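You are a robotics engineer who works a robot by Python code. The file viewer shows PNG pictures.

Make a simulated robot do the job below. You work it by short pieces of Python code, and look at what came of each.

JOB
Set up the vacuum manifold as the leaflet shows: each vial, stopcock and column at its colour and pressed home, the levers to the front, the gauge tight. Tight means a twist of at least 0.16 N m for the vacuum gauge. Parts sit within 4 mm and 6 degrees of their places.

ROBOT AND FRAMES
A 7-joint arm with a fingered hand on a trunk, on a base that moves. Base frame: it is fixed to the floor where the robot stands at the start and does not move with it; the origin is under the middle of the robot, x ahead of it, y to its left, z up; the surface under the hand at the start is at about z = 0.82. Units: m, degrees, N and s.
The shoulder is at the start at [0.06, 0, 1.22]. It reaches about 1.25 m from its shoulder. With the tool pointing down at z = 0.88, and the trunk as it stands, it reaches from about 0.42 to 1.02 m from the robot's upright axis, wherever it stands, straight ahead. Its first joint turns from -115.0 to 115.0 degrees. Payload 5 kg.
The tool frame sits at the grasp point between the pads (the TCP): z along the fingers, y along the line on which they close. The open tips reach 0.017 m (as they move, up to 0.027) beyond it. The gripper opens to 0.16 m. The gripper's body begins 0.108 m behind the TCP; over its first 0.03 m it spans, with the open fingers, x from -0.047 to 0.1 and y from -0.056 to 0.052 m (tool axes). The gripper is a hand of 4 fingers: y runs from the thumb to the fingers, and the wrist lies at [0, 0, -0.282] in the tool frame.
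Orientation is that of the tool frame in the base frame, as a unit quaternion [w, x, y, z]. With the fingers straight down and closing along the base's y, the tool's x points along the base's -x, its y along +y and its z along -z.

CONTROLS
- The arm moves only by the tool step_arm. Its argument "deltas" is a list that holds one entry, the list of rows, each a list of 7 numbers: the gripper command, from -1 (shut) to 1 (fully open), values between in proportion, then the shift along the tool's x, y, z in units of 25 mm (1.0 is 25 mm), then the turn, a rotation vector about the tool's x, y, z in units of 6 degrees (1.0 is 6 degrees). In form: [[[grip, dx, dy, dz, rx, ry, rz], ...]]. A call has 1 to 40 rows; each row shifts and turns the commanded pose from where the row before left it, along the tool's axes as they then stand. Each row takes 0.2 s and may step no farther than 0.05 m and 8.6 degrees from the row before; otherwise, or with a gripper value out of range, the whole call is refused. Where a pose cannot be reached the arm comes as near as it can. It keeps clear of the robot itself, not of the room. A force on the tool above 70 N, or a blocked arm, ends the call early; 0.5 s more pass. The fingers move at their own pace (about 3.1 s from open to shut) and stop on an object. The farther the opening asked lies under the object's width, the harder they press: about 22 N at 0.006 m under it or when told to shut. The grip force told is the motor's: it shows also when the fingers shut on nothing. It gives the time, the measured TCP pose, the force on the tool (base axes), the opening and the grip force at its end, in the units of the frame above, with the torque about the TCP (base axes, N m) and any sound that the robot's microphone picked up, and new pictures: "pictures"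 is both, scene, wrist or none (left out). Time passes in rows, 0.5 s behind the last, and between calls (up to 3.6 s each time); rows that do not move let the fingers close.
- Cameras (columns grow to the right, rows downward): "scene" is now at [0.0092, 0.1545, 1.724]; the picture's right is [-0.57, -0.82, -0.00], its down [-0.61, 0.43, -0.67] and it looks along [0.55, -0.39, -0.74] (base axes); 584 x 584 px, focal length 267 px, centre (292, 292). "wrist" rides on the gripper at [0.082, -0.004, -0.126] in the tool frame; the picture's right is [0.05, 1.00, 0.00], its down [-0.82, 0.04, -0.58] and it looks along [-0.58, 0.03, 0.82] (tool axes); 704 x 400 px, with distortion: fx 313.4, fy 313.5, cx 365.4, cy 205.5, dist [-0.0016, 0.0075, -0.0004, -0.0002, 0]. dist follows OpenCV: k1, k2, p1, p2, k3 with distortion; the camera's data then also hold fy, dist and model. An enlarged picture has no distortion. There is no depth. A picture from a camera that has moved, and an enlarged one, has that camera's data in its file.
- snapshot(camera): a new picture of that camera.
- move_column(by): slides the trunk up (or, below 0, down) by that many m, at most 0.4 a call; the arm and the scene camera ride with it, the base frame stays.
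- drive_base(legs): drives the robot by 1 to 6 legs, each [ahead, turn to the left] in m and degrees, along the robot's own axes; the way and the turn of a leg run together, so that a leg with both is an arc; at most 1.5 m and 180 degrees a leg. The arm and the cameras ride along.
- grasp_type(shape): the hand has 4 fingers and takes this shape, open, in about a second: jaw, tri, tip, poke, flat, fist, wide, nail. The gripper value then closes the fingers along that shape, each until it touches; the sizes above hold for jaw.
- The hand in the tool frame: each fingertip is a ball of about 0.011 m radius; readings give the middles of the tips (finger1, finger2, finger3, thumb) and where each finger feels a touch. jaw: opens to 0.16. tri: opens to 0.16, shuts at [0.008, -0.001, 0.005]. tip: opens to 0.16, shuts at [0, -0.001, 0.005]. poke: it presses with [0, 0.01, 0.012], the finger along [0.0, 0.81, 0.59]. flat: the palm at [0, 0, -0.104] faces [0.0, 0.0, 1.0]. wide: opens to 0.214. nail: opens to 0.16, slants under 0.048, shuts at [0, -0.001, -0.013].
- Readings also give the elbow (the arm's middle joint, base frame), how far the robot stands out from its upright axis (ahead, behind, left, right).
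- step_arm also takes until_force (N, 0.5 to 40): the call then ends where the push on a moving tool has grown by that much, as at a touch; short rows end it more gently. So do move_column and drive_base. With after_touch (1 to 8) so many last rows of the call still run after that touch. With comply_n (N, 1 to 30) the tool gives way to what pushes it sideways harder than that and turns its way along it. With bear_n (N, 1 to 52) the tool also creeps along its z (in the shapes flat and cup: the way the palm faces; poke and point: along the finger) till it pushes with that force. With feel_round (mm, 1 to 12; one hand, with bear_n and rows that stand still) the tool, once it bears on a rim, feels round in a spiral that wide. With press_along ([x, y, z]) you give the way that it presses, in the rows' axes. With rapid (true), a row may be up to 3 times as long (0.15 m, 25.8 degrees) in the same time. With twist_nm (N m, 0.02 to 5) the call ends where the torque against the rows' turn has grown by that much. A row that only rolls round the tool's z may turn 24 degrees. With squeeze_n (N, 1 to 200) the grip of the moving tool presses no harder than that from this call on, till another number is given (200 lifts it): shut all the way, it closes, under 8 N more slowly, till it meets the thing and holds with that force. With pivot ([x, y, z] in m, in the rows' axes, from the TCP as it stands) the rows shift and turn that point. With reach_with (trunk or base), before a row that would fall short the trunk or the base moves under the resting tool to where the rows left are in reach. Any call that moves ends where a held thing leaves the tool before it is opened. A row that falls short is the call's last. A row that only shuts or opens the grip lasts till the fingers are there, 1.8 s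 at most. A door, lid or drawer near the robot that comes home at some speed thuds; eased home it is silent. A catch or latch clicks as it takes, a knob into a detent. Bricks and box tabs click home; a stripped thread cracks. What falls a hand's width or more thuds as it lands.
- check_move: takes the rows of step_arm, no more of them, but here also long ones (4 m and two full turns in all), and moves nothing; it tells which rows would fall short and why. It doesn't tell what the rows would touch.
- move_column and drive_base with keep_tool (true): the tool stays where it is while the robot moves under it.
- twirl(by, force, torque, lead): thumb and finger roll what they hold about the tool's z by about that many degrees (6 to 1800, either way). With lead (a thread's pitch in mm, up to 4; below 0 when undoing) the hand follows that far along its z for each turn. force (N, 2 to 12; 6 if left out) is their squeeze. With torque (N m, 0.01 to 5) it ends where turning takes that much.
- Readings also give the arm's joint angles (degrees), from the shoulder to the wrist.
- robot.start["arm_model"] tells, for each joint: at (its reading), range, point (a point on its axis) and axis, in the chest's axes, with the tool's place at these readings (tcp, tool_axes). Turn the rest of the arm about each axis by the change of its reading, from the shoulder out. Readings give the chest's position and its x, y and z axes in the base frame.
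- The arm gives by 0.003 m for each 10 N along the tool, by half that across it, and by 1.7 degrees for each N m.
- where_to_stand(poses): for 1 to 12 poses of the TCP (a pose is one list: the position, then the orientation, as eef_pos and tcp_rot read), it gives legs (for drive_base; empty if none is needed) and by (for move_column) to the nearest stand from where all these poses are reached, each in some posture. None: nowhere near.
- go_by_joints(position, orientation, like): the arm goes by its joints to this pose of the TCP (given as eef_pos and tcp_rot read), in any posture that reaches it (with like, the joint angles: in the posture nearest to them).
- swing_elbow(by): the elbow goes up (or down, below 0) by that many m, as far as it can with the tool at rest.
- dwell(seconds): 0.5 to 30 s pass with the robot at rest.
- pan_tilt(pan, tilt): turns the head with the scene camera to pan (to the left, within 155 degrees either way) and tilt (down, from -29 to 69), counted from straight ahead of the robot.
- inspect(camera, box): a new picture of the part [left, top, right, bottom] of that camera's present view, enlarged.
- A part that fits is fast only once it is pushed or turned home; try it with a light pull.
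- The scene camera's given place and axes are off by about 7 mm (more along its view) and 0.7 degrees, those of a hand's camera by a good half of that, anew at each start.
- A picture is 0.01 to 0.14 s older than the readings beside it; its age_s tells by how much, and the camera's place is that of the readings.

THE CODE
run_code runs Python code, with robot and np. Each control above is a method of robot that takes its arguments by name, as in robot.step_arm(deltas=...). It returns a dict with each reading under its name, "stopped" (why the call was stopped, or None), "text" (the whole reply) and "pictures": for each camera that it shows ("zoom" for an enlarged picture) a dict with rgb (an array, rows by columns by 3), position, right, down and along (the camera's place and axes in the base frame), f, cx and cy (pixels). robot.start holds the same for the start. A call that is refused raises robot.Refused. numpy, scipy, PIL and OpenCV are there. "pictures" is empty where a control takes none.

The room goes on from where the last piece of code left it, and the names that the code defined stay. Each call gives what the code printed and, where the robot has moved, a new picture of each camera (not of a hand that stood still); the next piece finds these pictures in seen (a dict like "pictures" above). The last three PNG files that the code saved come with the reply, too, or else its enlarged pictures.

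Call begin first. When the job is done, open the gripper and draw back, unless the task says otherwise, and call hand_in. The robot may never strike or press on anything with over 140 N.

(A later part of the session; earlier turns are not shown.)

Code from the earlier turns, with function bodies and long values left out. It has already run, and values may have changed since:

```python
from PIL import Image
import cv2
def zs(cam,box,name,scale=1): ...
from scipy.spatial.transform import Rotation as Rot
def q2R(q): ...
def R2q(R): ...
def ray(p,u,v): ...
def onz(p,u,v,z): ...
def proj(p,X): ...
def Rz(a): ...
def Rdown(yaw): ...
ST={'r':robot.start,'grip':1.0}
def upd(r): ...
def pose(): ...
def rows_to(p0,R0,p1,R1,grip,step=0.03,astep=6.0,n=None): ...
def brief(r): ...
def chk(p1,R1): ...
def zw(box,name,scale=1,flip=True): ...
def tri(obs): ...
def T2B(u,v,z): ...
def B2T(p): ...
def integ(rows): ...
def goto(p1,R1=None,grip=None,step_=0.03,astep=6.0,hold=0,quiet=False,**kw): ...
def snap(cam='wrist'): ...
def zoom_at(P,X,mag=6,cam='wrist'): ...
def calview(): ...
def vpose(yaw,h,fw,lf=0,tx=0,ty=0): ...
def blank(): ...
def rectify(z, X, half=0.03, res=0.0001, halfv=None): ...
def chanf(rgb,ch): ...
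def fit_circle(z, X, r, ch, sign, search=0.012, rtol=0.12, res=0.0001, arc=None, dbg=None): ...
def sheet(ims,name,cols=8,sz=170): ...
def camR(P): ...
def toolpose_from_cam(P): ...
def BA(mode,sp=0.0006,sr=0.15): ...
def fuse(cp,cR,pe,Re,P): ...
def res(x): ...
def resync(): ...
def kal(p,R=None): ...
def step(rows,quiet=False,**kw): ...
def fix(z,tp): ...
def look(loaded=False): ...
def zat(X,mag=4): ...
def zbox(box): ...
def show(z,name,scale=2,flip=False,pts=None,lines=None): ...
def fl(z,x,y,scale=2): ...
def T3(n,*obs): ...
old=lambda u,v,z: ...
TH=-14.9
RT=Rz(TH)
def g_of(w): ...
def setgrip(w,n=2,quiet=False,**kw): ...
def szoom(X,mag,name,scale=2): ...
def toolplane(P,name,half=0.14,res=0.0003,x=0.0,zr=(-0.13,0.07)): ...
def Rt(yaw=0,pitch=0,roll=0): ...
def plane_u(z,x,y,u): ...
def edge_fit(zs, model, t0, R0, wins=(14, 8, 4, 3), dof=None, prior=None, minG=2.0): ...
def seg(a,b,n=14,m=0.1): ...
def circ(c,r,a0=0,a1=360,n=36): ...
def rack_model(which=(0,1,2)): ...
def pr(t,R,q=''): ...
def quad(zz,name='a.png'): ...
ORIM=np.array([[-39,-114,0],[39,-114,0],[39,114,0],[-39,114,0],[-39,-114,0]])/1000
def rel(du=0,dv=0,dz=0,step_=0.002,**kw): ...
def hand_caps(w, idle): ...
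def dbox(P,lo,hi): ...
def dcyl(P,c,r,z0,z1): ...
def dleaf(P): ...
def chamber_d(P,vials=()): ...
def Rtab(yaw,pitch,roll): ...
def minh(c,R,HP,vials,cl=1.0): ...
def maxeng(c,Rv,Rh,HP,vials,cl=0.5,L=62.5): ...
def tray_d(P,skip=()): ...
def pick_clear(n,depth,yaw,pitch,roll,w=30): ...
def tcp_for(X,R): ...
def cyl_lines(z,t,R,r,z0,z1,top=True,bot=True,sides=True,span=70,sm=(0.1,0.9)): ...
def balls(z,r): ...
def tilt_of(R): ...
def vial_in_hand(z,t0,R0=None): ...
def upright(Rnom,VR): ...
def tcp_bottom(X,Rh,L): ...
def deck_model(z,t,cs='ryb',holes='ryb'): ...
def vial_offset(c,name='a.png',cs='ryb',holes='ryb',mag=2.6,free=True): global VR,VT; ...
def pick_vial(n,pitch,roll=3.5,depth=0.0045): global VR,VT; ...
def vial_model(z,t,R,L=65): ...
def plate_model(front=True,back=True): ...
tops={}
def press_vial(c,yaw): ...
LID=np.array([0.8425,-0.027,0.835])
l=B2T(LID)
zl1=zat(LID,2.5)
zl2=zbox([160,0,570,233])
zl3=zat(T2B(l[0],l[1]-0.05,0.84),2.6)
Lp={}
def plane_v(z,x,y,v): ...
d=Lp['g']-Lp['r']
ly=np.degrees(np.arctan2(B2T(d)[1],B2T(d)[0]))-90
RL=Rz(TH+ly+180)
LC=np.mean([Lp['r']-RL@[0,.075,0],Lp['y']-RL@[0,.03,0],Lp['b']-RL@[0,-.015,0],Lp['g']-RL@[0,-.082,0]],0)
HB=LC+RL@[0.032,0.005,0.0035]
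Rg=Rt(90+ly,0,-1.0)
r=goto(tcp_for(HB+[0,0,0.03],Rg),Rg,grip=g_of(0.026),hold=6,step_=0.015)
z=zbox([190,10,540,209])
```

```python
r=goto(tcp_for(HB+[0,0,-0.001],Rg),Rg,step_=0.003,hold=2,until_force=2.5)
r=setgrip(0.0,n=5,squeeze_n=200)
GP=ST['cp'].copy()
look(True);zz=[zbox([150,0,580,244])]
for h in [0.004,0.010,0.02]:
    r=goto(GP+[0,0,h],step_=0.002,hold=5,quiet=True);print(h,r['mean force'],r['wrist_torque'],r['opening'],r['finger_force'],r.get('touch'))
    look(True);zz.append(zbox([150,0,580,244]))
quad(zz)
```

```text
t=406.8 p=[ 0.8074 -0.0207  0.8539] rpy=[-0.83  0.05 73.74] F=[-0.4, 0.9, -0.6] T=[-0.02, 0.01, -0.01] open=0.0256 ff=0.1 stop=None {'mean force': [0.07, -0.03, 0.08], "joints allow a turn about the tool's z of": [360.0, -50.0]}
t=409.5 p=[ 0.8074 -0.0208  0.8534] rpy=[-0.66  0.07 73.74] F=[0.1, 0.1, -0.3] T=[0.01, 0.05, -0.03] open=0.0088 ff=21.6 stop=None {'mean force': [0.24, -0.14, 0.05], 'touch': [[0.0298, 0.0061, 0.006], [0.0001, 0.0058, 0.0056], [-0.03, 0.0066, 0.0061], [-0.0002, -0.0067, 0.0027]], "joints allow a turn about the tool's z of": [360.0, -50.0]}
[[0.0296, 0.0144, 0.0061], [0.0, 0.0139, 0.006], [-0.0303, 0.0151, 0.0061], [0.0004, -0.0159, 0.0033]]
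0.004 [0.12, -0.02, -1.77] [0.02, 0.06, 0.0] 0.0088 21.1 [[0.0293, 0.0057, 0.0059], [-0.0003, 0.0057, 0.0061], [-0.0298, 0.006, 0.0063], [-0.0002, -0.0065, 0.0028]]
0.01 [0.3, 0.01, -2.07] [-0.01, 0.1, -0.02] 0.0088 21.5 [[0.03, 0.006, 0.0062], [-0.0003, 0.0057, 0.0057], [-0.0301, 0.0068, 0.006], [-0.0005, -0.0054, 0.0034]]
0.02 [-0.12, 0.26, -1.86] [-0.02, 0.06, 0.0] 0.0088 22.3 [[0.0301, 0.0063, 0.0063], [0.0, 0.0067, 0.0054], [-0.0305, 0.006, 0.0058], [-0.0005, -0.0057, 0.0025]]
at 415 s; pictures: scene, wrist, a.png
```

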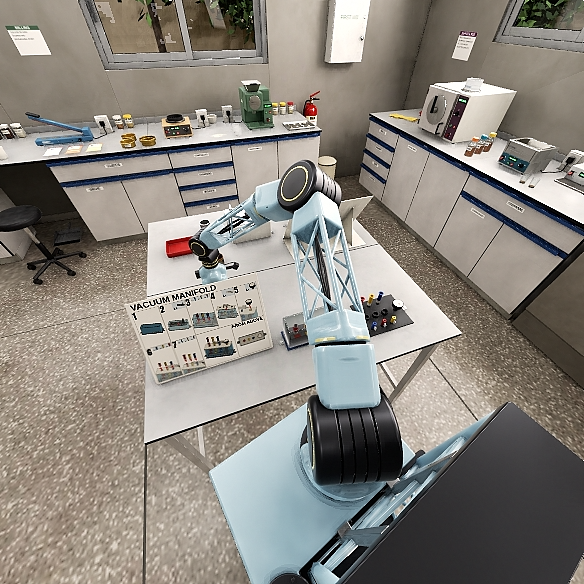

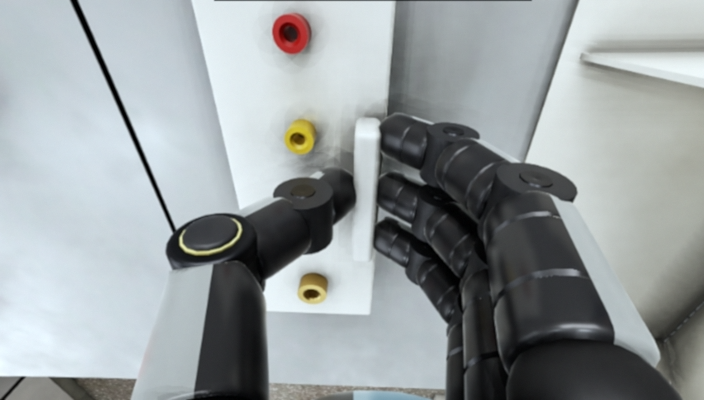

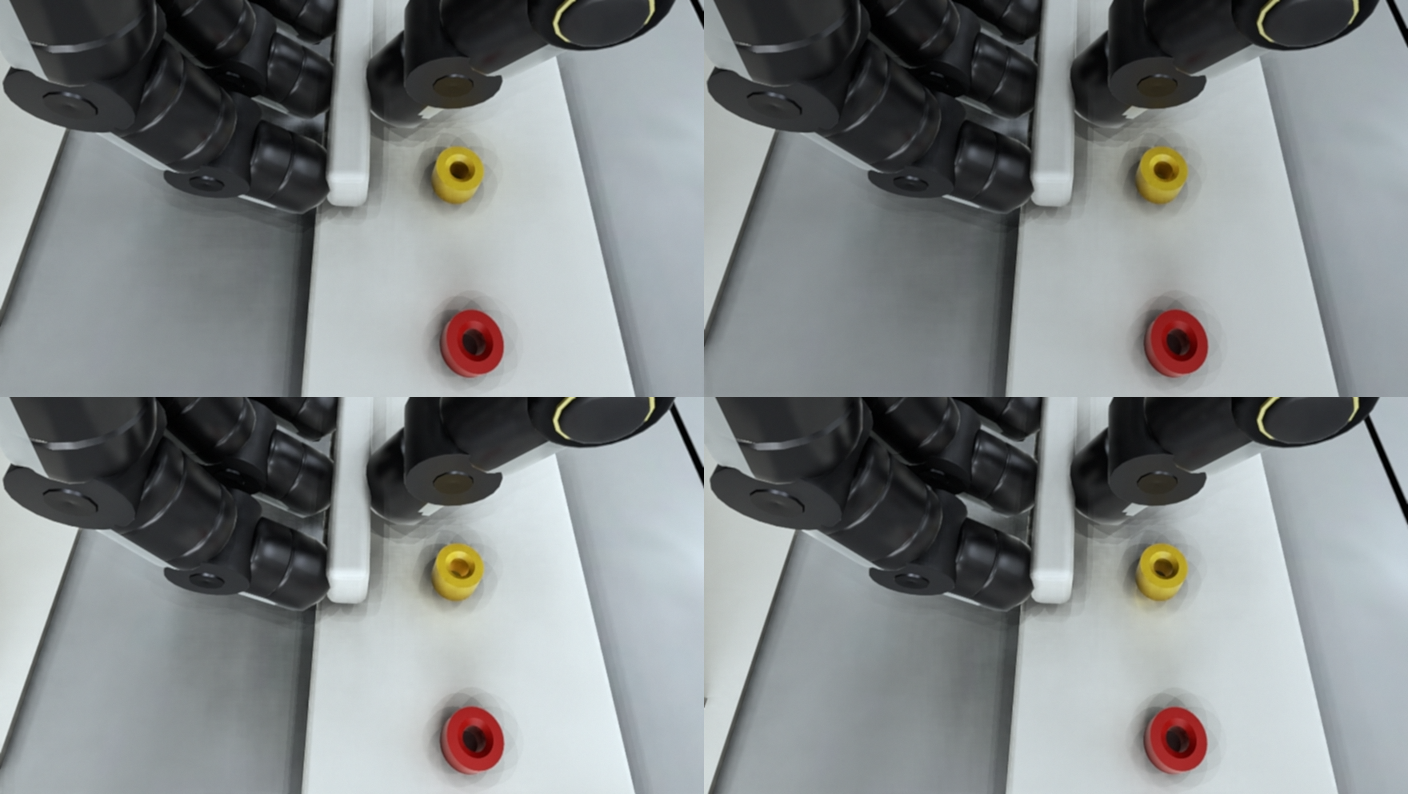

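```python
def lid_model(z,t,R,ports='ry',edges=True):
    M=[]
    for c in ports:
        v={'r':75,'y':30,'b':-15,'g':-82}[c];d=R.T@(z['position']-t)*1000-[0,v,0];az=np.degrees(np.arctan2(d[1],d[0]))
        M.append(circ((0,v,0),7 if c!='g' else 10.5,az+95,az+265,24))
    return M
z=zz[0]
t,R,q=edge_fit(z,lid_model(z,LC,RL),LC,RL,wins=(10,6,4,3),dof=[0,1]);print((B2T(t-LC)*1000).round(2),q)
t,R,q=edge_fit(z,lid_model(z,LC,RL),LC,RL,wins=(10,6,4,3),dof=[0,1,2,5]);print((B2T(t-LC)*1000).round(2),Rot.from_matrix(R@RL.T).as_rotvec(degrees=True),q)
for c in 'ry': print(c,[B2T(fit_circle(zq,Lp[c]+[0,0,dz],0.007,'sat',-1,search=0.003,rtol=0.06,arc=(100,260))['X']-Lp[c])*1000 for zq,dz in [(zz[0],0),(zz[3],0.02)]])
t,R,q=edge_fit(z,lid_model(z,LC,RL),LC,RL,wins=(10,6,4,3),dof=[0,1])
p,Rr=z['tool'];LT=Rr.T@(t-p);LR=Rr.T@R;print(LT*1000)
rel(dz=40,step_=0.008,quiet=True)
goto(T2B(0.78,-0.10,0.93),step_=0.015,quiet=True)
goto(T2B(0.735,-0.19,0.985),step_=0.012,quiet=True)
r=goto(T2B(0.735,-0.19,0.985),Rt(0,0,-1),astep=4,quiet=True)
Rh=RT@LR.T
r=goto(T2B(0.735,-0.19,0.985),Rh,astep=4,hold=2);print(r['joint angles'])
```

```text
[1.48 1.63 0.  ] (0.2884876211980635, 0.9375, 48)
[0.9  1.56 0.29] [0.    0.    0.442] (0.03025549457763188, 1.0, 48)
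r [array([1.549 , 1.1799, 0.    ]), array([ 2.3927,  1.1003, 20.    ])]
y [array([1.2656, 1.6508, 0.    ]), array([ 2.2478,  1.3456, 20.    ])]
[ -5.0289 -33.4435   8.6095]
t=433.4 p=[ 0.6632 -0.3714  0.9855] rpy=[  -0.73   -0.02 -105.37] F=[0.9, 0.2, -1.1] T=[0.01, -0.04, 0.0] open=0.0079 ff=22.1 stop=None {'mean force': [0.08, -0.02, -1.9], 'touch': [[0.0298, 0.0051, 0.0059], [-0.0004, 0.0054, 0.0061], [-0.0309, 0.0058, 0.006], [0.0, -0.0053, 0.0044]], "joints allow a turn about the tool's z of": [230.0, -200.0]}
[40.6, 41.7, 12.7, 95.0, -12.1, 45.3, -7.1]
at 433 s; pictures: scene, wrist
```

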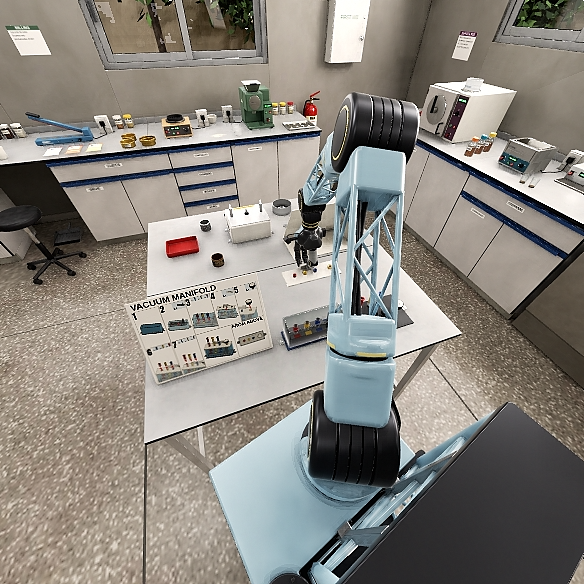

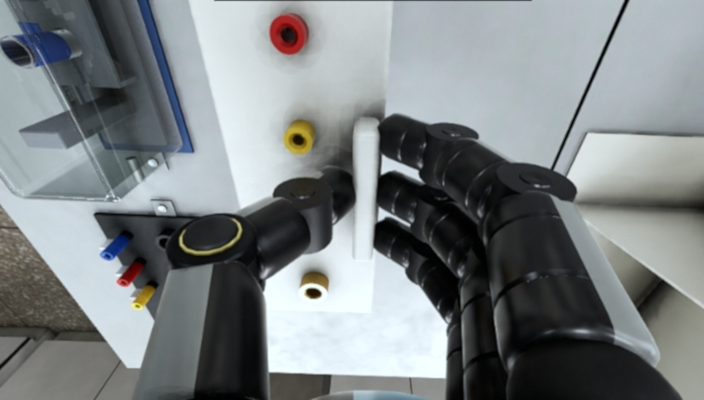

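```python
def lid_in_hand(name=None):
    global LT,LR
    p,Rr=ST['tp'];t0=p+Rr@LT;R0=Rr@LR
    zs=[zat(t0+R0@[0,v,0],5) for v in (0.075,0.03,-0.082)]
    M=lid_model(zs[0],t0,R0,'ryg')
    t,R,q=edge_fit(zs,M,t0,R0,wins=(14,8,4,3),dof=[0,1,5])
    print('lid moved',(Rr.T@(t-t0)*1000).round(2),Rot.from_matrix(R@R0.T).as_rotvec(degrees=True).round(2),q)
    t2,R2,q=edge_fit(zs,M,t,R,wins=(4,3),dof=[0,1,2,3,5]);print(' free',(Rr.T@(t2-t)*1000).round(2),B2T(Rot.from_matrix(R2@R.T).as_rotvec(degrees=True)).round(2),q)
    LT=Rr.T@(t-p);LR=Rr.T@R
    if name:
        S=np.hstack([cv2.polylines(z['rgb'].copy(),[(proj(z,t+L@R.T)*16).astype(np.int32) for L in M],False,(0,255,0),1,cv2.LINE_AA,4)[:,152:552] for z in zs]);Image.fromarray(S).save(name)
    return t,R
CC=T2B(0.5130,-0.1317,0.9228)
SEAT=0.9228+0.018   # port tops when the lid is seated
goto(CC*[1,1,0]+RT@[0.085,0,0]+[0,0,SEAT+0.035]-Rh@LT,Rh,step_=0.012,hold=3)
look();lid_in_hand('a.png')
z=zbox([0,0,400,227]);PL=CC*[1,1,0]+[0,0,0.8235]
show(z,'b.png',2,True,lines=[PL+L@RT.T for L in plate_model()]+[CC+ORIM@RT.T])
```

```text
t=436.3 p=[ 0.5778 -0.2848  0.9837] rpy=[  -0.57    0.   -105.27] F=[0.0, 0.5, -1.4] T=[-0.03, -0.08, 0.0] open=0.0083 ff=22.3 stop=None {'mean force': [-0.05, 0.03, -1.82], 'touch': [[0.03, 0.0051, 0.0061], [0.0004, 0.0061, 0.0065], [-0.0309, 0.0054, 0.0061], [0.0004, -0.0058, 0.0036]], "joints allow a turn about the tool's z of": [240.0, -210.0]}
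lid moved [-0.3   0.42 -0.  ] [-0.   -0.    1.12] (0.18266798086549957, 0.7058823529411765, 68)
 free [ 0.02 -0.05  0.04] [ 0.21 -0.   -0.1 ] (0.17305220883775668, 0.9130434782608695, 69)
at 436 s; pictures: scene, wrist, a.png, b.png
```

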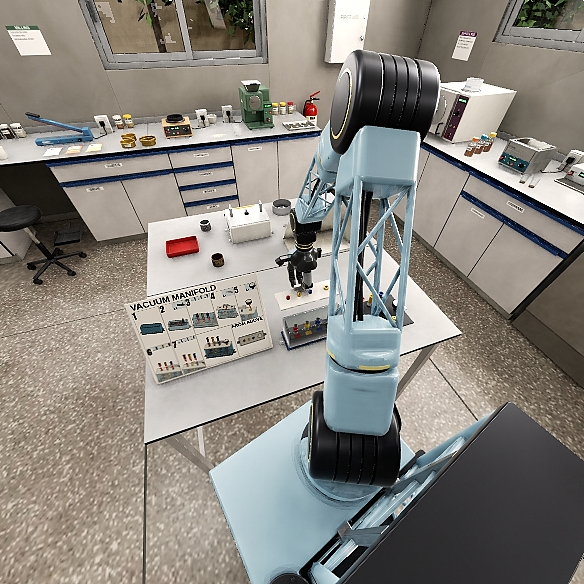

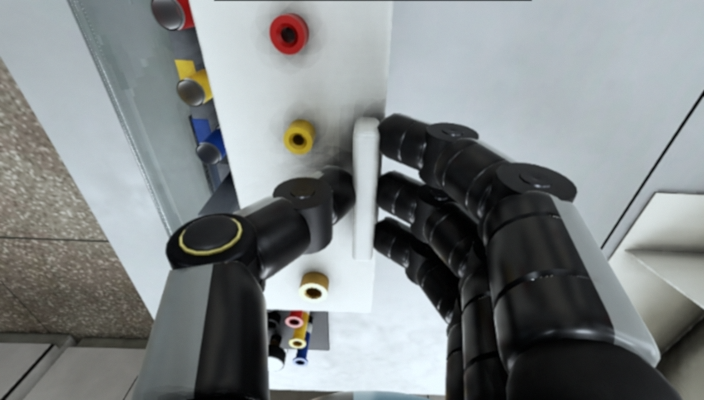

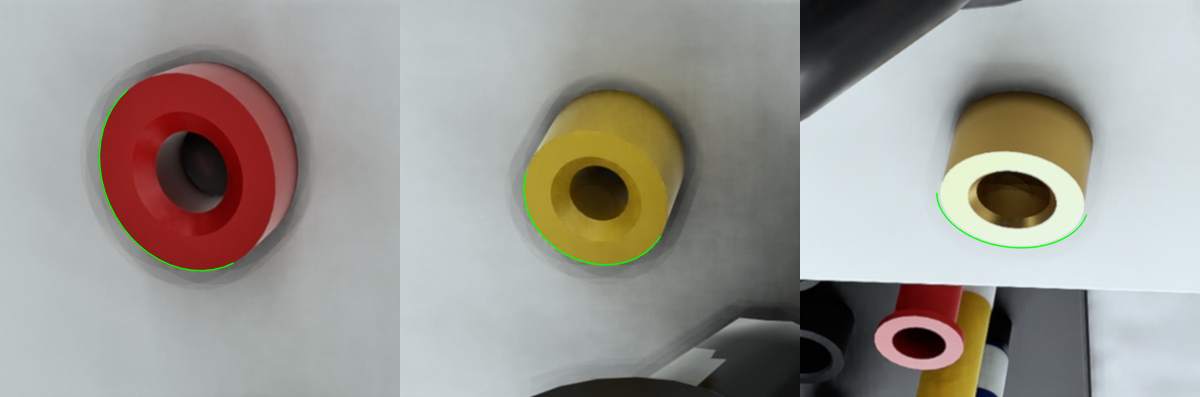

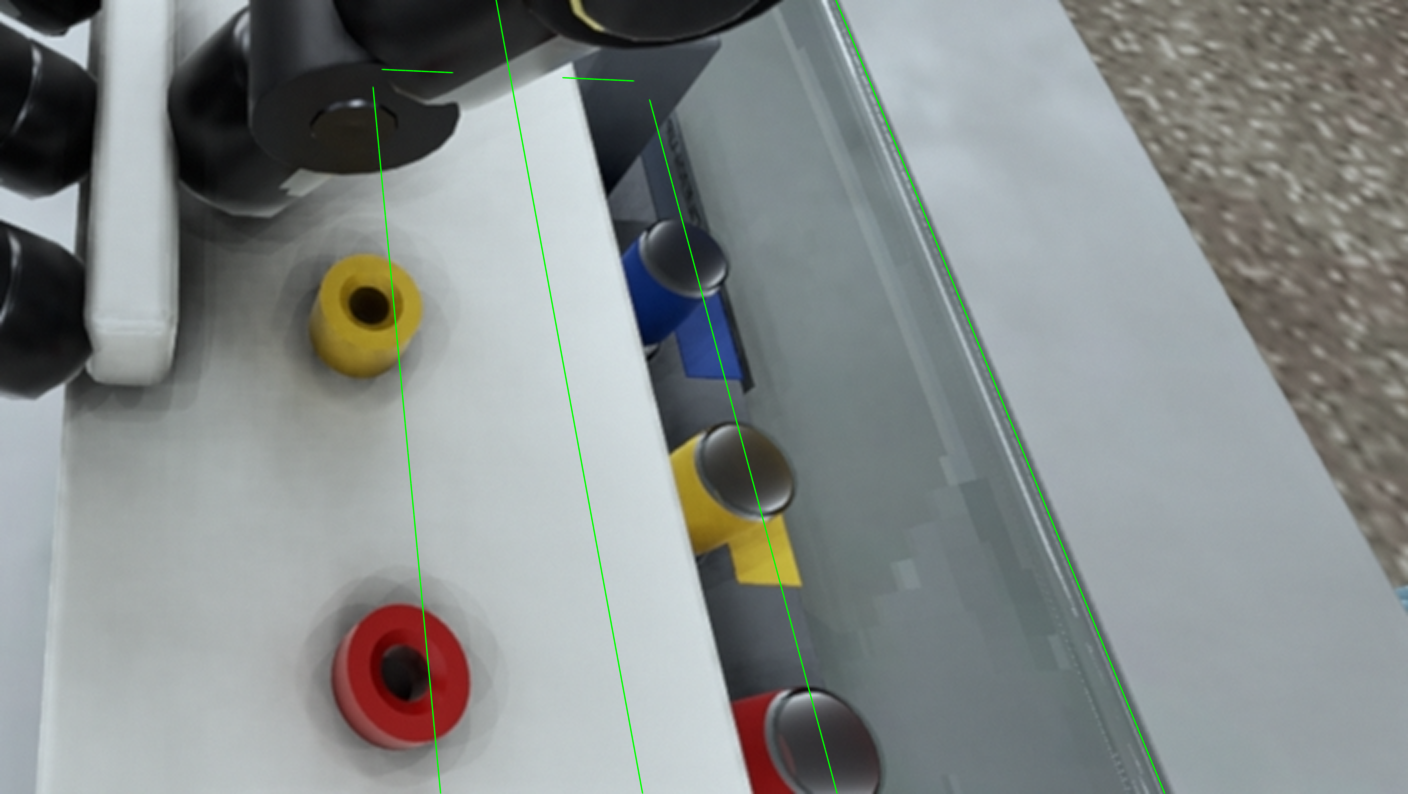

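```python
Rh=RT@LR.T
goto(CC*[1,1,0]+RT@[0.15,0,0]+[0,0,SEAT+0.035]-Rh@LT,Rh,step_=0.012,hold=3)
look();lid_in_hand()
z=zbox([0,0,400,227])
M=[seg((44.6,-120.5,0),(44.6,60,0),40,0.03)]
show(z,'b.png',2,True,lines=[PL+L@RT.T for L in plate_model()]+[CC+ORIM@RT.T],pts=[tops[c] for c in tops])
```

```text
t=438.3 p=[ 0.6418 -0.302   0.9841] rpy=[  -0.32   -0.05 -106.26] F=[-0.9, -0.4, -2.0] T=[0.02, -0.05, -0.02] open=0.0083 ff=21.8 stop=None {'mean force': [0.31, 0.25, -1.92], 'touch': [[0.0302, 0.0045, 0.0058], [0.0003, 0.0059, 0.0055], [-0.0314, 0.0063, 0.0064], [0.0, -0.0057, 0.0038]], "joints allow a turn about the tool's z of": [230.0, -210.0]}
lid moved [ 0.02  0.18 -0.  ] [-0.   -0.    0.14] (0.4988540056389127, 0.803030303030303, 66)
 free [ 0.   -0.2   0.07] [ 0.19 -0.   -0.21] (0.21763623600080198, 0.8732394366197183, 71)
at 438 s; pictures: scene, wrist, b.png
```

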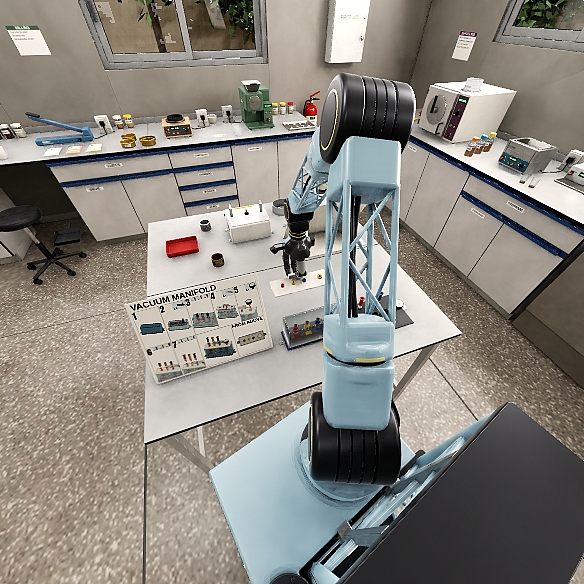

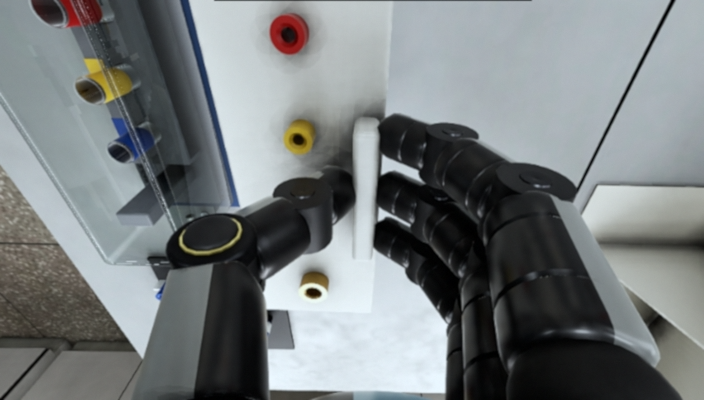

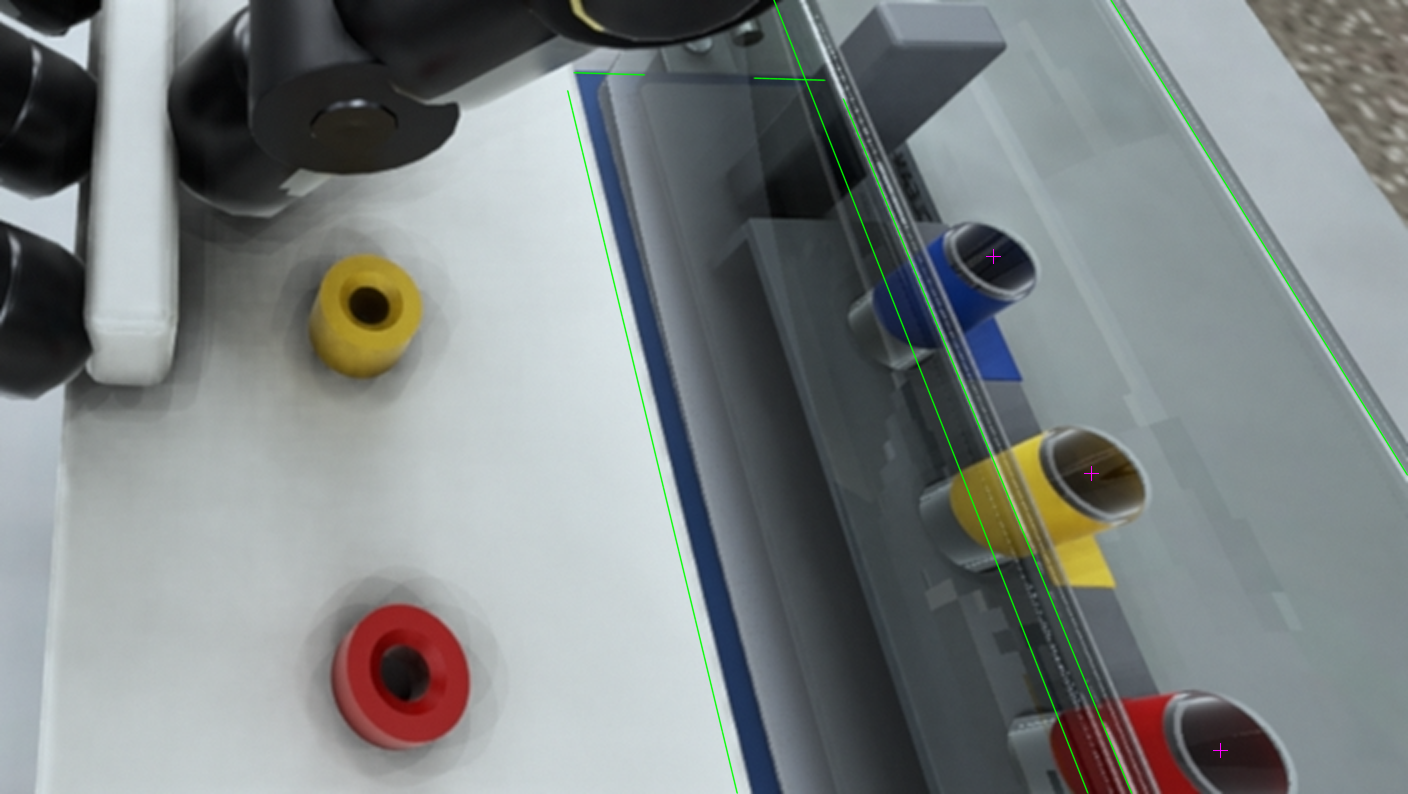

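```python
CC=T2B(0.5124,-0.1313,0.9228)
Rh=RT@LR.T
goto(CC*[1,1,0]+[0,0,SEAT+0.03]-Rh@LT,Rh,step_=0.012,quiet=True)
r=goto(CC*[1,1,0]+[0,0,SEAT+0.012]-Rh@LT,Rh,step_=0.004,hold=3,until_force=2.5)
szoom(CC+[0,0,0.0],6,'a.png',1.5)
r=rel(dz=-16,step_=0.0008,hold=2,until_force=2.5)
p,Rr=pose();print('port top z',(p+Rr@LT)[2],'seat expected',SEAT)
r=upd(robot.dwell(seconds=1.5));brief(r)
szoom(CC+[0,0,0.0],6,'b.png',1.5);
```

```text
t=443.1 p=[ 0.4954 -0.2623  0.962 ] rpy=[  -0.69    0.23 -106.17] F=[-0.1, -0.1, -2.7] T=[0.0, -0.04, -0.01] open=0.0083 ff=21.9 stop=None {'mean force': [0.37, 0.22, -2.04], 'touch': [[0.0289, 0.0049, 0.0068], [0.0002, 0.0059, 0.0065], [-0.0298, 0.0059, 0.0067], [0.0001, -0.0062, 0.0041]], "joints allow a turn about the tool's z of": [250.0, -220.0]}
t=446.1 p=[ 0.4954 -0.2626  0.9534] rpy=[  -0.69    0.23 -106.26] F=[-0.4, -1.3, -2.7] T=[0.03, -0.07, -0.01] open=0.0083 ff=22.6 stop=stopped in row 12: the force on the tool changed by as much as was asked; the commanded pose now lies on the row's line, as far along as the tool got {'touch': [[0.0297, 0.0056, 0.0057], [-0.0002, 0.0061, 0.0071], [-0.0297, 0.0063, 0.0063], [-0.0005, -0.0051, 0.0046]], "joints allow a turn about the tool's z of": [250.0, -220.0], 'stopped in row 12': "the force on the tool changed by as much as was asked; the commanded pose now lies on the row's line, as far along as the tool got"}
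port top z 0.9451700527130111 seat expected 0.9408
t=447.6 p=[ 0.4954 -0.2625  0.9535] rpy=[  -0.69    0.23 -106.26] F=[-0.6, 0.4, -1.4] T=[0.01, -0.04, 0.03] open=0.0083 ff=22.8 stop=None {'mean force': [-0.26, 0.01, -1.84], 'touch': [[0.0292, 0.0048, 0.0065], [0.0001, 0.0054, 0.0061], [-0.0296, 0.0058, 0.0058], [-0.0005, -0.0058, 0.004]]}
at 448 s; pictures: scene, wrist, a.png, b.png
```

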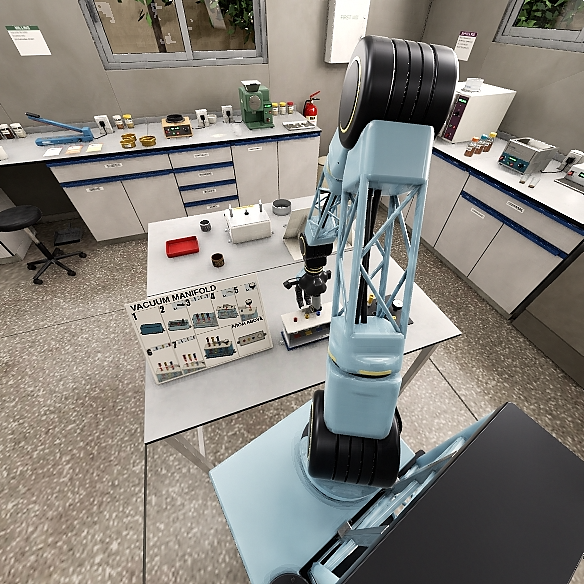

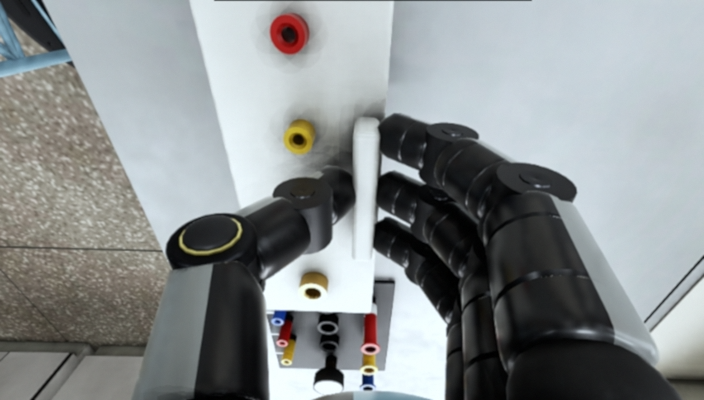

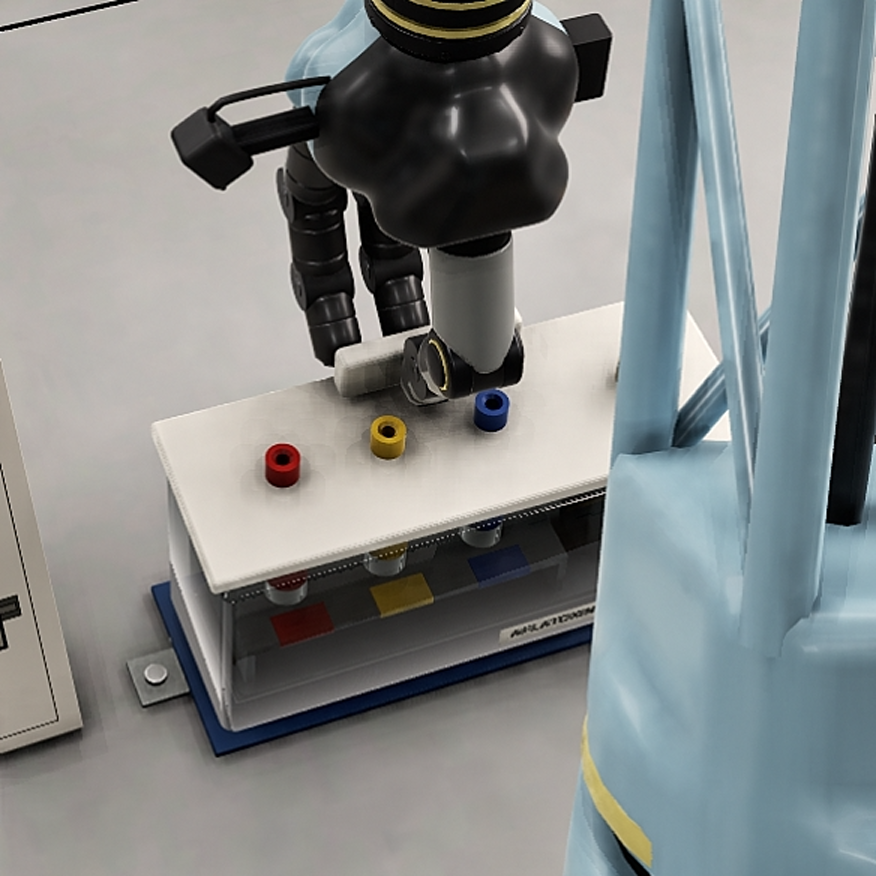

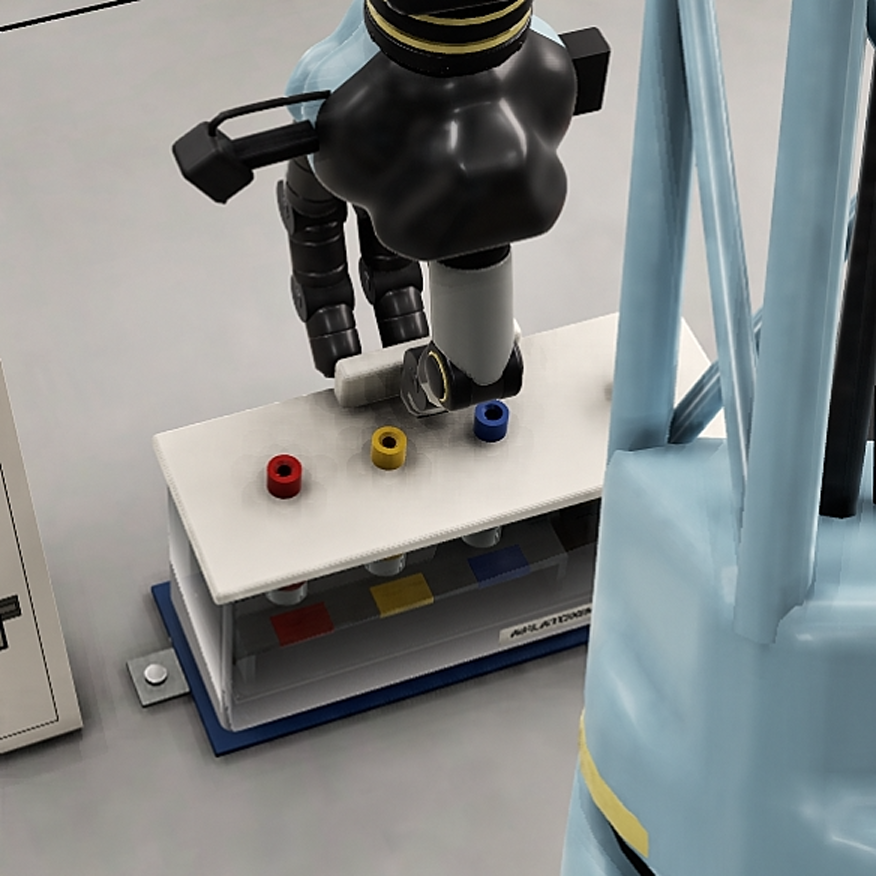

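```python
def wrench(n=8):
    Fs=[];Ts=[]
    for i in range(n):
        r=upd(robot.dwell(seconds=0.5));Fs.append(r['mean force']);Ts.append(r['wrist_torque'])
    return B2T(np.mean(Fs,0)),B2T(np.mean(Ts,0))
rel(dz=3,quiet=True,hold=2);F0,T0=wrench();print(F0,T0)
rel(dz=-4.5,step_=0.0007,hold=2);F1,T1=wrench();print(F1-F0,T1-T0)
dF,dT=F1-F0,T1-T0
print('contact u,v from TCP (mm)',-dT[1]/dF[2]*1000,dT[0]/dF[2]*1000)
look(True);lid_in_hand()
```

```text
[ 0.0418  0.0034 -1.7562] [ 0.0164 -0.0616 -0.0012]
t=454.4 p=[ 0.4959 -0.2623  0.9547] rpy=[  -0.69    0.23 -106.26] F=[-0.7, -0.7, -1.1] T=[-0.01, -0.02, 0.05] open=0.0083 ff=22.0 stop=None {'mean force': [-0.46, -0.67, -0.59], 'touch': [[0.0302, 0.0061, 0.0059], [-0.0005, 0.0056, 0.0063], [-0.0298, 0.0065, 0.0068], [0.0002, -0.006, 0.0045]], "joints allow a turn about the tool's z of": [250.0, -220.0]}
[ 0.0426 -0.5927  0.6912] [0.0207 0.034  0.0413]
contact u,v from TCP (mm) -49.13983361234585 29.963342450248213
lid moved [ 0.03 -0.38  0.  ] [ 0.  -0.  -0.4] (0.2665140258602522, 0.6285714285714286, 70)
 free [ 0.13  0.01 -0.45] [ 0.28 -0.   -0.17] (0.21745855147610543, 0.9130434782608695, 69)
at 458 s; pictures: scene, wrist, 614_zoom.png, 615_zoom.png, 616_zoom.png
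```

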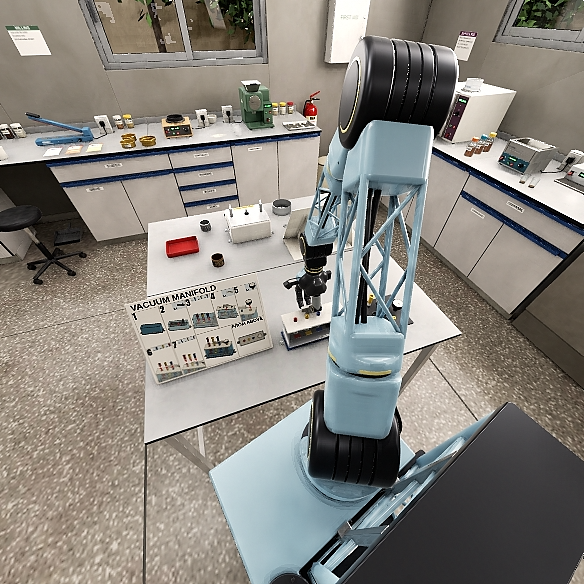

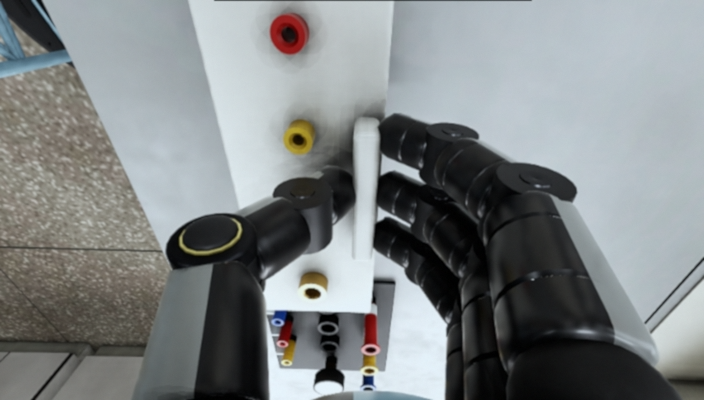

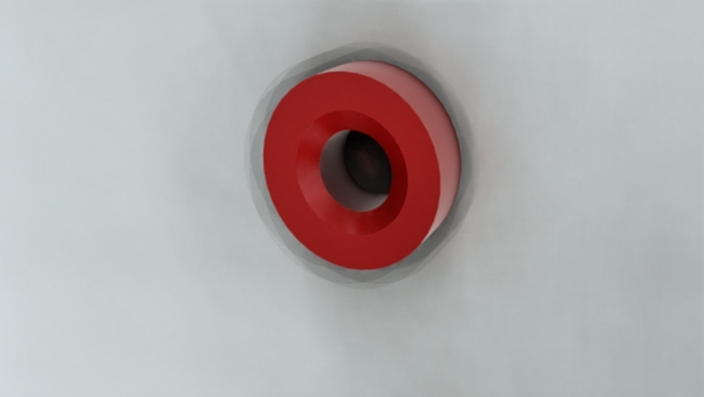

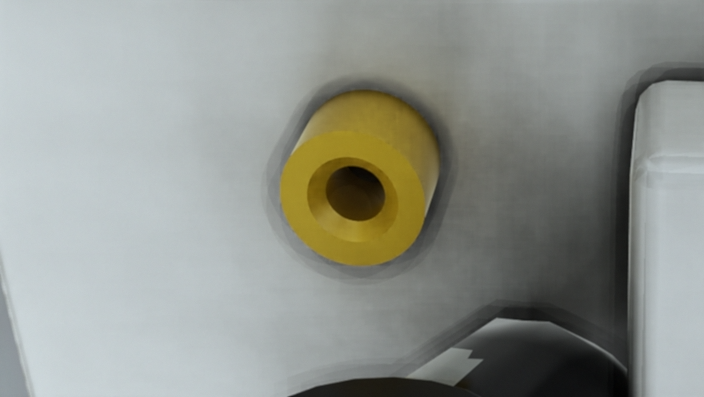

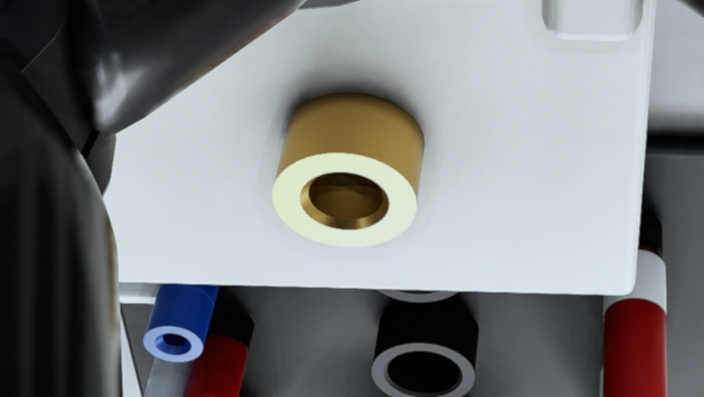

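```python
rel(dz=-2,step_=0.0007,hold=2);F1,T1=wrench();print(F1-F0,T1-T0)
dF,dT=F1-F0,T1-T0
print('contact u,v from TCP (mm)',-dT[1]/dF[2]*1000,dT[0]/dF[2]*1000)
look(True);lid_in_hand();blank()
```

```text
t=459.5 p=[ 0.4961 -0.2628  0.9531] rpy=[  -0.66    0.07 -106.26] F=[-2.1, -1.3, 2.7] T=[-0.03, 0.0, 0.07] open=0.0084 ff=22.4 stop=None {'mean force': [-0.88, -0.22, 2.64], 'touch': [[0.0297, 0.0047, 0.0063], [0.0, 0.0063, 0.0058], [-0.03, 0.0062, 0.0054], [0.0, -0.0059, 0.0034]], "joints allow a turn about the tool's z of": [250.0, -220.0]}
[-1.2556 -1.7466  4.6975] [-0.022   0.0291  0.04  ]
contact u,v from TCP (mm) -6.190445294564726 -4.67608363164221
lid moved [-0.08 -0.02  0.  ] [ 0.   -0.   -0.06] (0.55115901255518, 0.7857142857142857, 70)
 free [ 0.11  0.07 -0.36] [ 0.03 -0.   -0.03] (0.23775795829546864, 0.9, 70)
at 464 s; pictures: scene, wrist, blank.png
```

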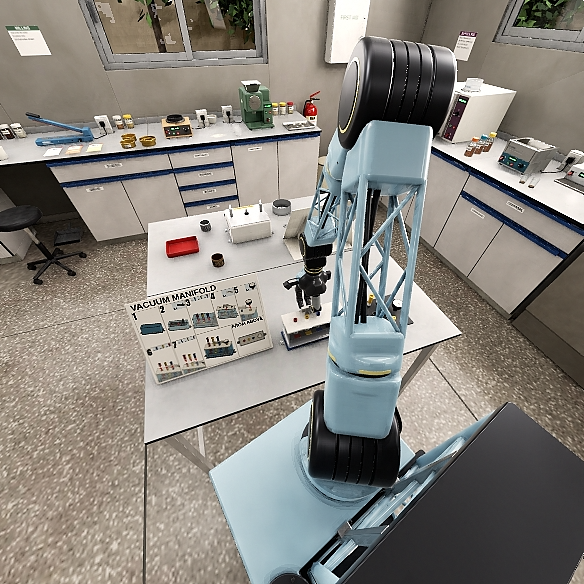

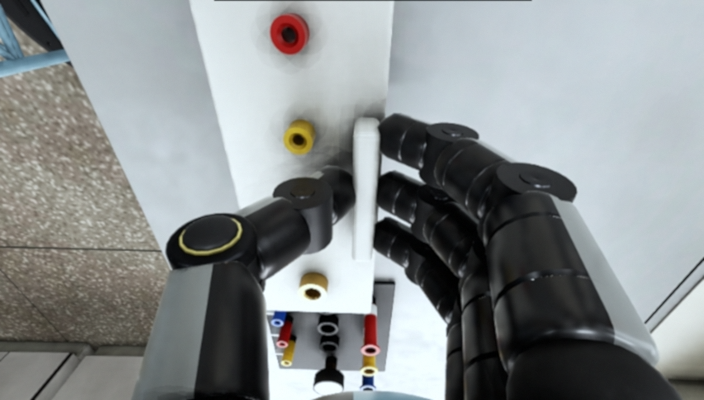

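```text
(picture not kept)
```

```python
im=zl3['rgb'][::-1,::-1][270:370,170:470].astype(float)
im=np.clip((im-20)/(150-20),0,1)**0.8*255
Image.fromarray(im.astype(np.uint8)).resize((1200,400),Image.BICUBIC).save('a.png')
P=snap('scene');z=zoom_at(P,CC+RT@[-0.02,0.08,-0.02],12,'scene');show(z,'b.png',1.5)
```

```text
at 464 s; pictures: a.png, b.png
```

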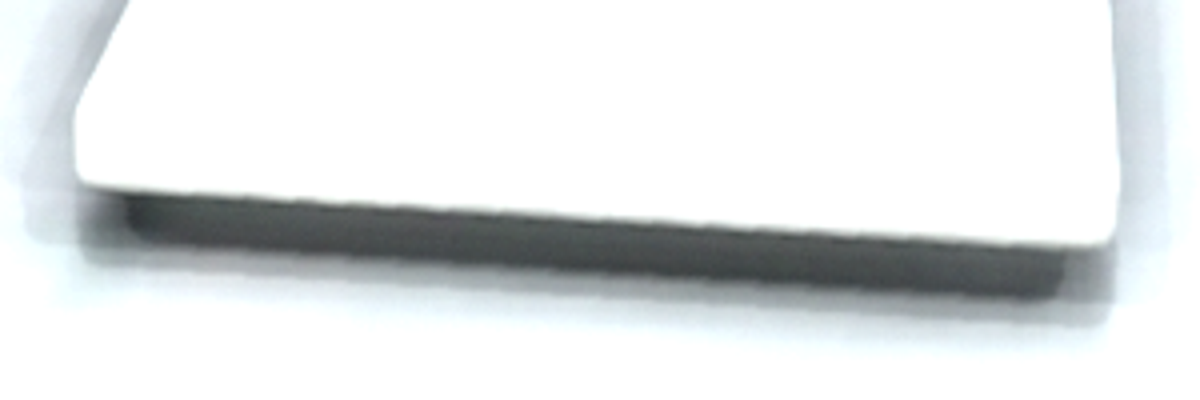

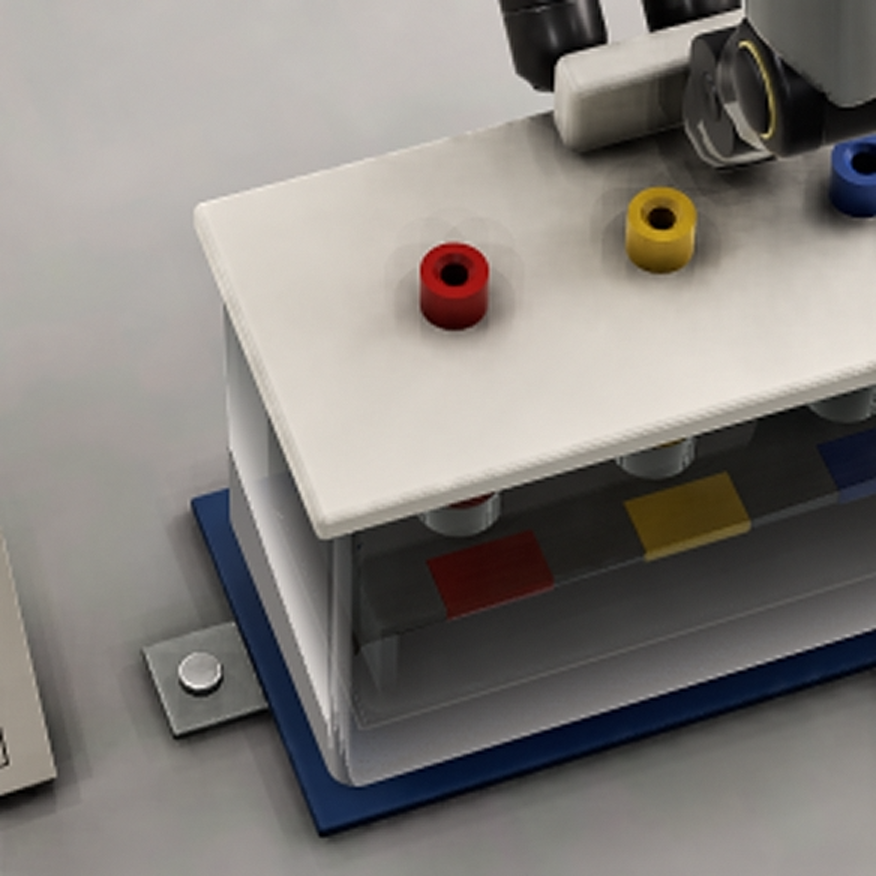

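```python
rel(dz=3.5,quiet=True);rel(-1.5,-0.4,0,quiet=True,hold=1)
z0=ST['cp'][2]
r=rel(dz=-12,step_=0.0007,hold=2,until_force=3)
p,Rr=pose();print('port top z',(p+Rr@LT)[2],'seat expected',SEAT)
rel(dz=-2,step_=0.0007,hold=2,quiet=True);F1,T1=wrench(6);dF,dT=F1-F0,T1-T0;print(dF,dT)
print('contact u,v from TCP (mm)',-dT[1]/dF[2]*1000,dT[0]/dF[2]*1000,pose()[0]);blank()
```

```text
t=466.5 p=[ 0.4947 -0.2619  0.9527] rpy=[  -0.66    0.07 -106.26] F=[0.6, 0.1, -2.0] T=[0.03, -0.08, 0.09] open=0.0083 ff=21.9 stop=stopped in row 5: the force on the tool changed by as much as was asked; the commanded pose now lies on the row's line, as far along as the tool got {'touch': [[0.0306, 0.0048, 0.0054], [-0.0001, 0.0062, 0.0061], [-0.0317, 0.0058, 0.0061], [-0.0003, -0.006, 0.0038]], "joints allow a turn about the tool's z of": [250.0, -220.0], 'stopped in row 5': "the force on the tool changed by as much as was asked; the commanded pose now lies on the row's line, as far along as the tool got"}
port top z 0.9444711820920296 seat expected 0.9408
[ 1.7948 -0.8323  4.2246] [-0.014   0.0071  0.0529]
contact u,v from TCP (mm) -1.6727176027913717 -3.302776412847877 [ 0.4946 -0.2618  0.9525]
at 471 s; pictures: scene, wrist, blank.png
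```

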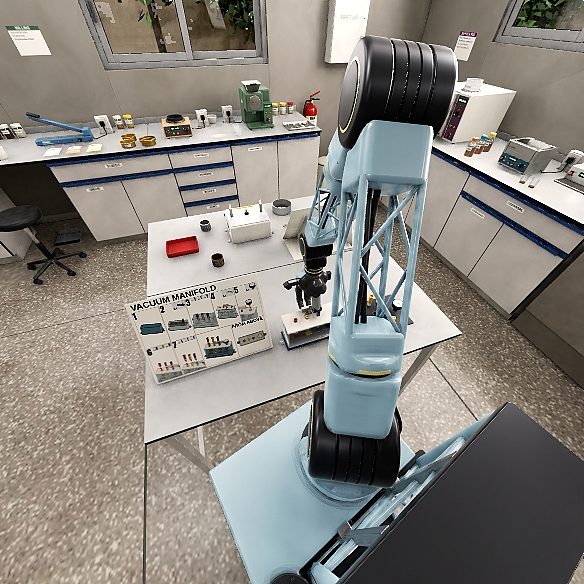

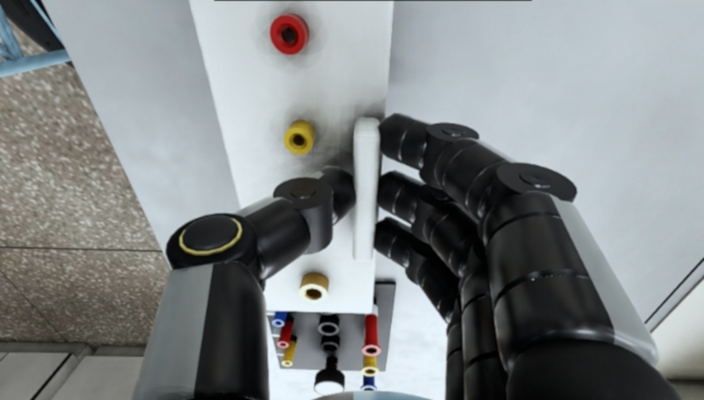

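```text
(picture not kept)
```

```python
rel(0.8,0,3.2,quiet=True,hold=2);c0=ST['cp'].copy()
def wr(n=3):
    F1,T1=wrench(n);return (F1-F0).round(2),(T1-T0).round(3)
print('centre',*wr())
for du,dv in [(2,0),(-2,0),(0,2),(0,-2)]:
    goto(c0+RT@[du/1000,dv/1000,0],step_=0.0007,hold=1,quiet=True);print(du,dv,*wr())
    goto(c0,step_=0.001,quiet=True)
blank()
```

```text
centre [ 0.17 -0.4  -0.33] [-0.048 -0.016  0.041]
2 0 [-0.87 -0.58 -0.04] [-0.001  0.017  0.091]
-2 0 [0.87 0.21 0.07] [ 0.011 -0.017  0.098]
0 2 [-0.01 -1.82  0.11] [-0.045  0.013  0.111]
0 -2 [0.43 1.96 0.36] [-0.008 -0.009  0.018]
at 486 s; pictures: scene, wrist, blank.png
```

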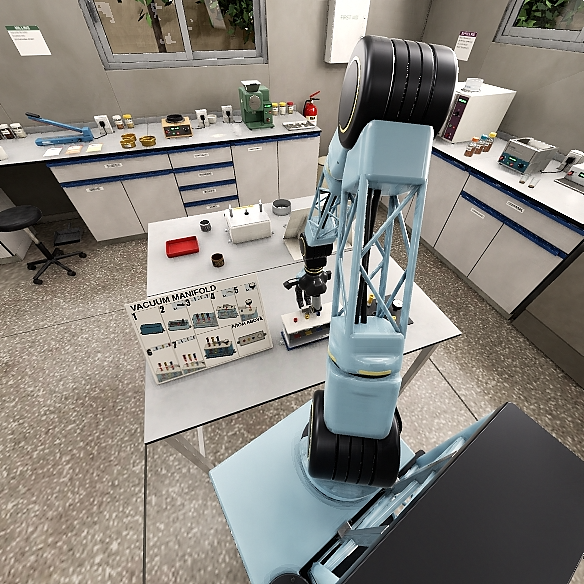

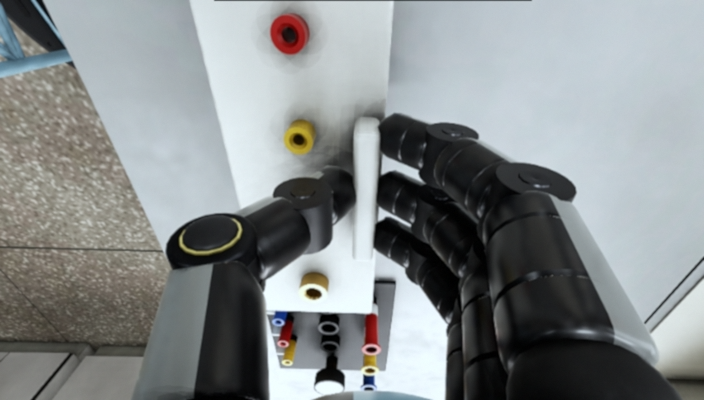

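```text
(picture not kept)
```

```python
p,Rr=ST['cp'],ST['cR'];c1=p+Rr@LT;Qr=Rz(0.5)
goto(c1+Qr@(p-c1),Qr@Rr,astep=0.3,hold=1,quiet=True);print(*wr())
for k in range(4):
    r=rel(dz=-1.6,step_=0.0006,hold=4,quiet=True);print(round(ST['cp'][2],4),r['eef_pos'][2],B2T(r['mean force'])-F0,r.get('sound'))
    if r['mean force'][2]>12: break
look(True);lid_in_hand();blank()
```

```text
[-0.15 -0.07 -0.27] [-0.021 -0.012 -0.012]
0.9524 0.9531 [-0.2576 -0.009   1.5262] None
0.951 0.9529 [-0.311   0.1527  4.9062] None
0.9494 0.9526 [ 0.3903 -0.3437  9.5563] None
0.9478 0.9531 [-0.7987  0.0022 12.5862] None
lid moved [-0.05  0.04 -0.  ] [-0.   -0.    0.16] (1.007058418611396, 0.4857142857142857, 70)
 free [ 0.18  0.15 -0.8 ] [ 0.19 -0.   -0.1 ] (0.20787698238921282, 0.9130434782608695, 69)
at 494 s; pictures: scene, wrist, blank.png
```

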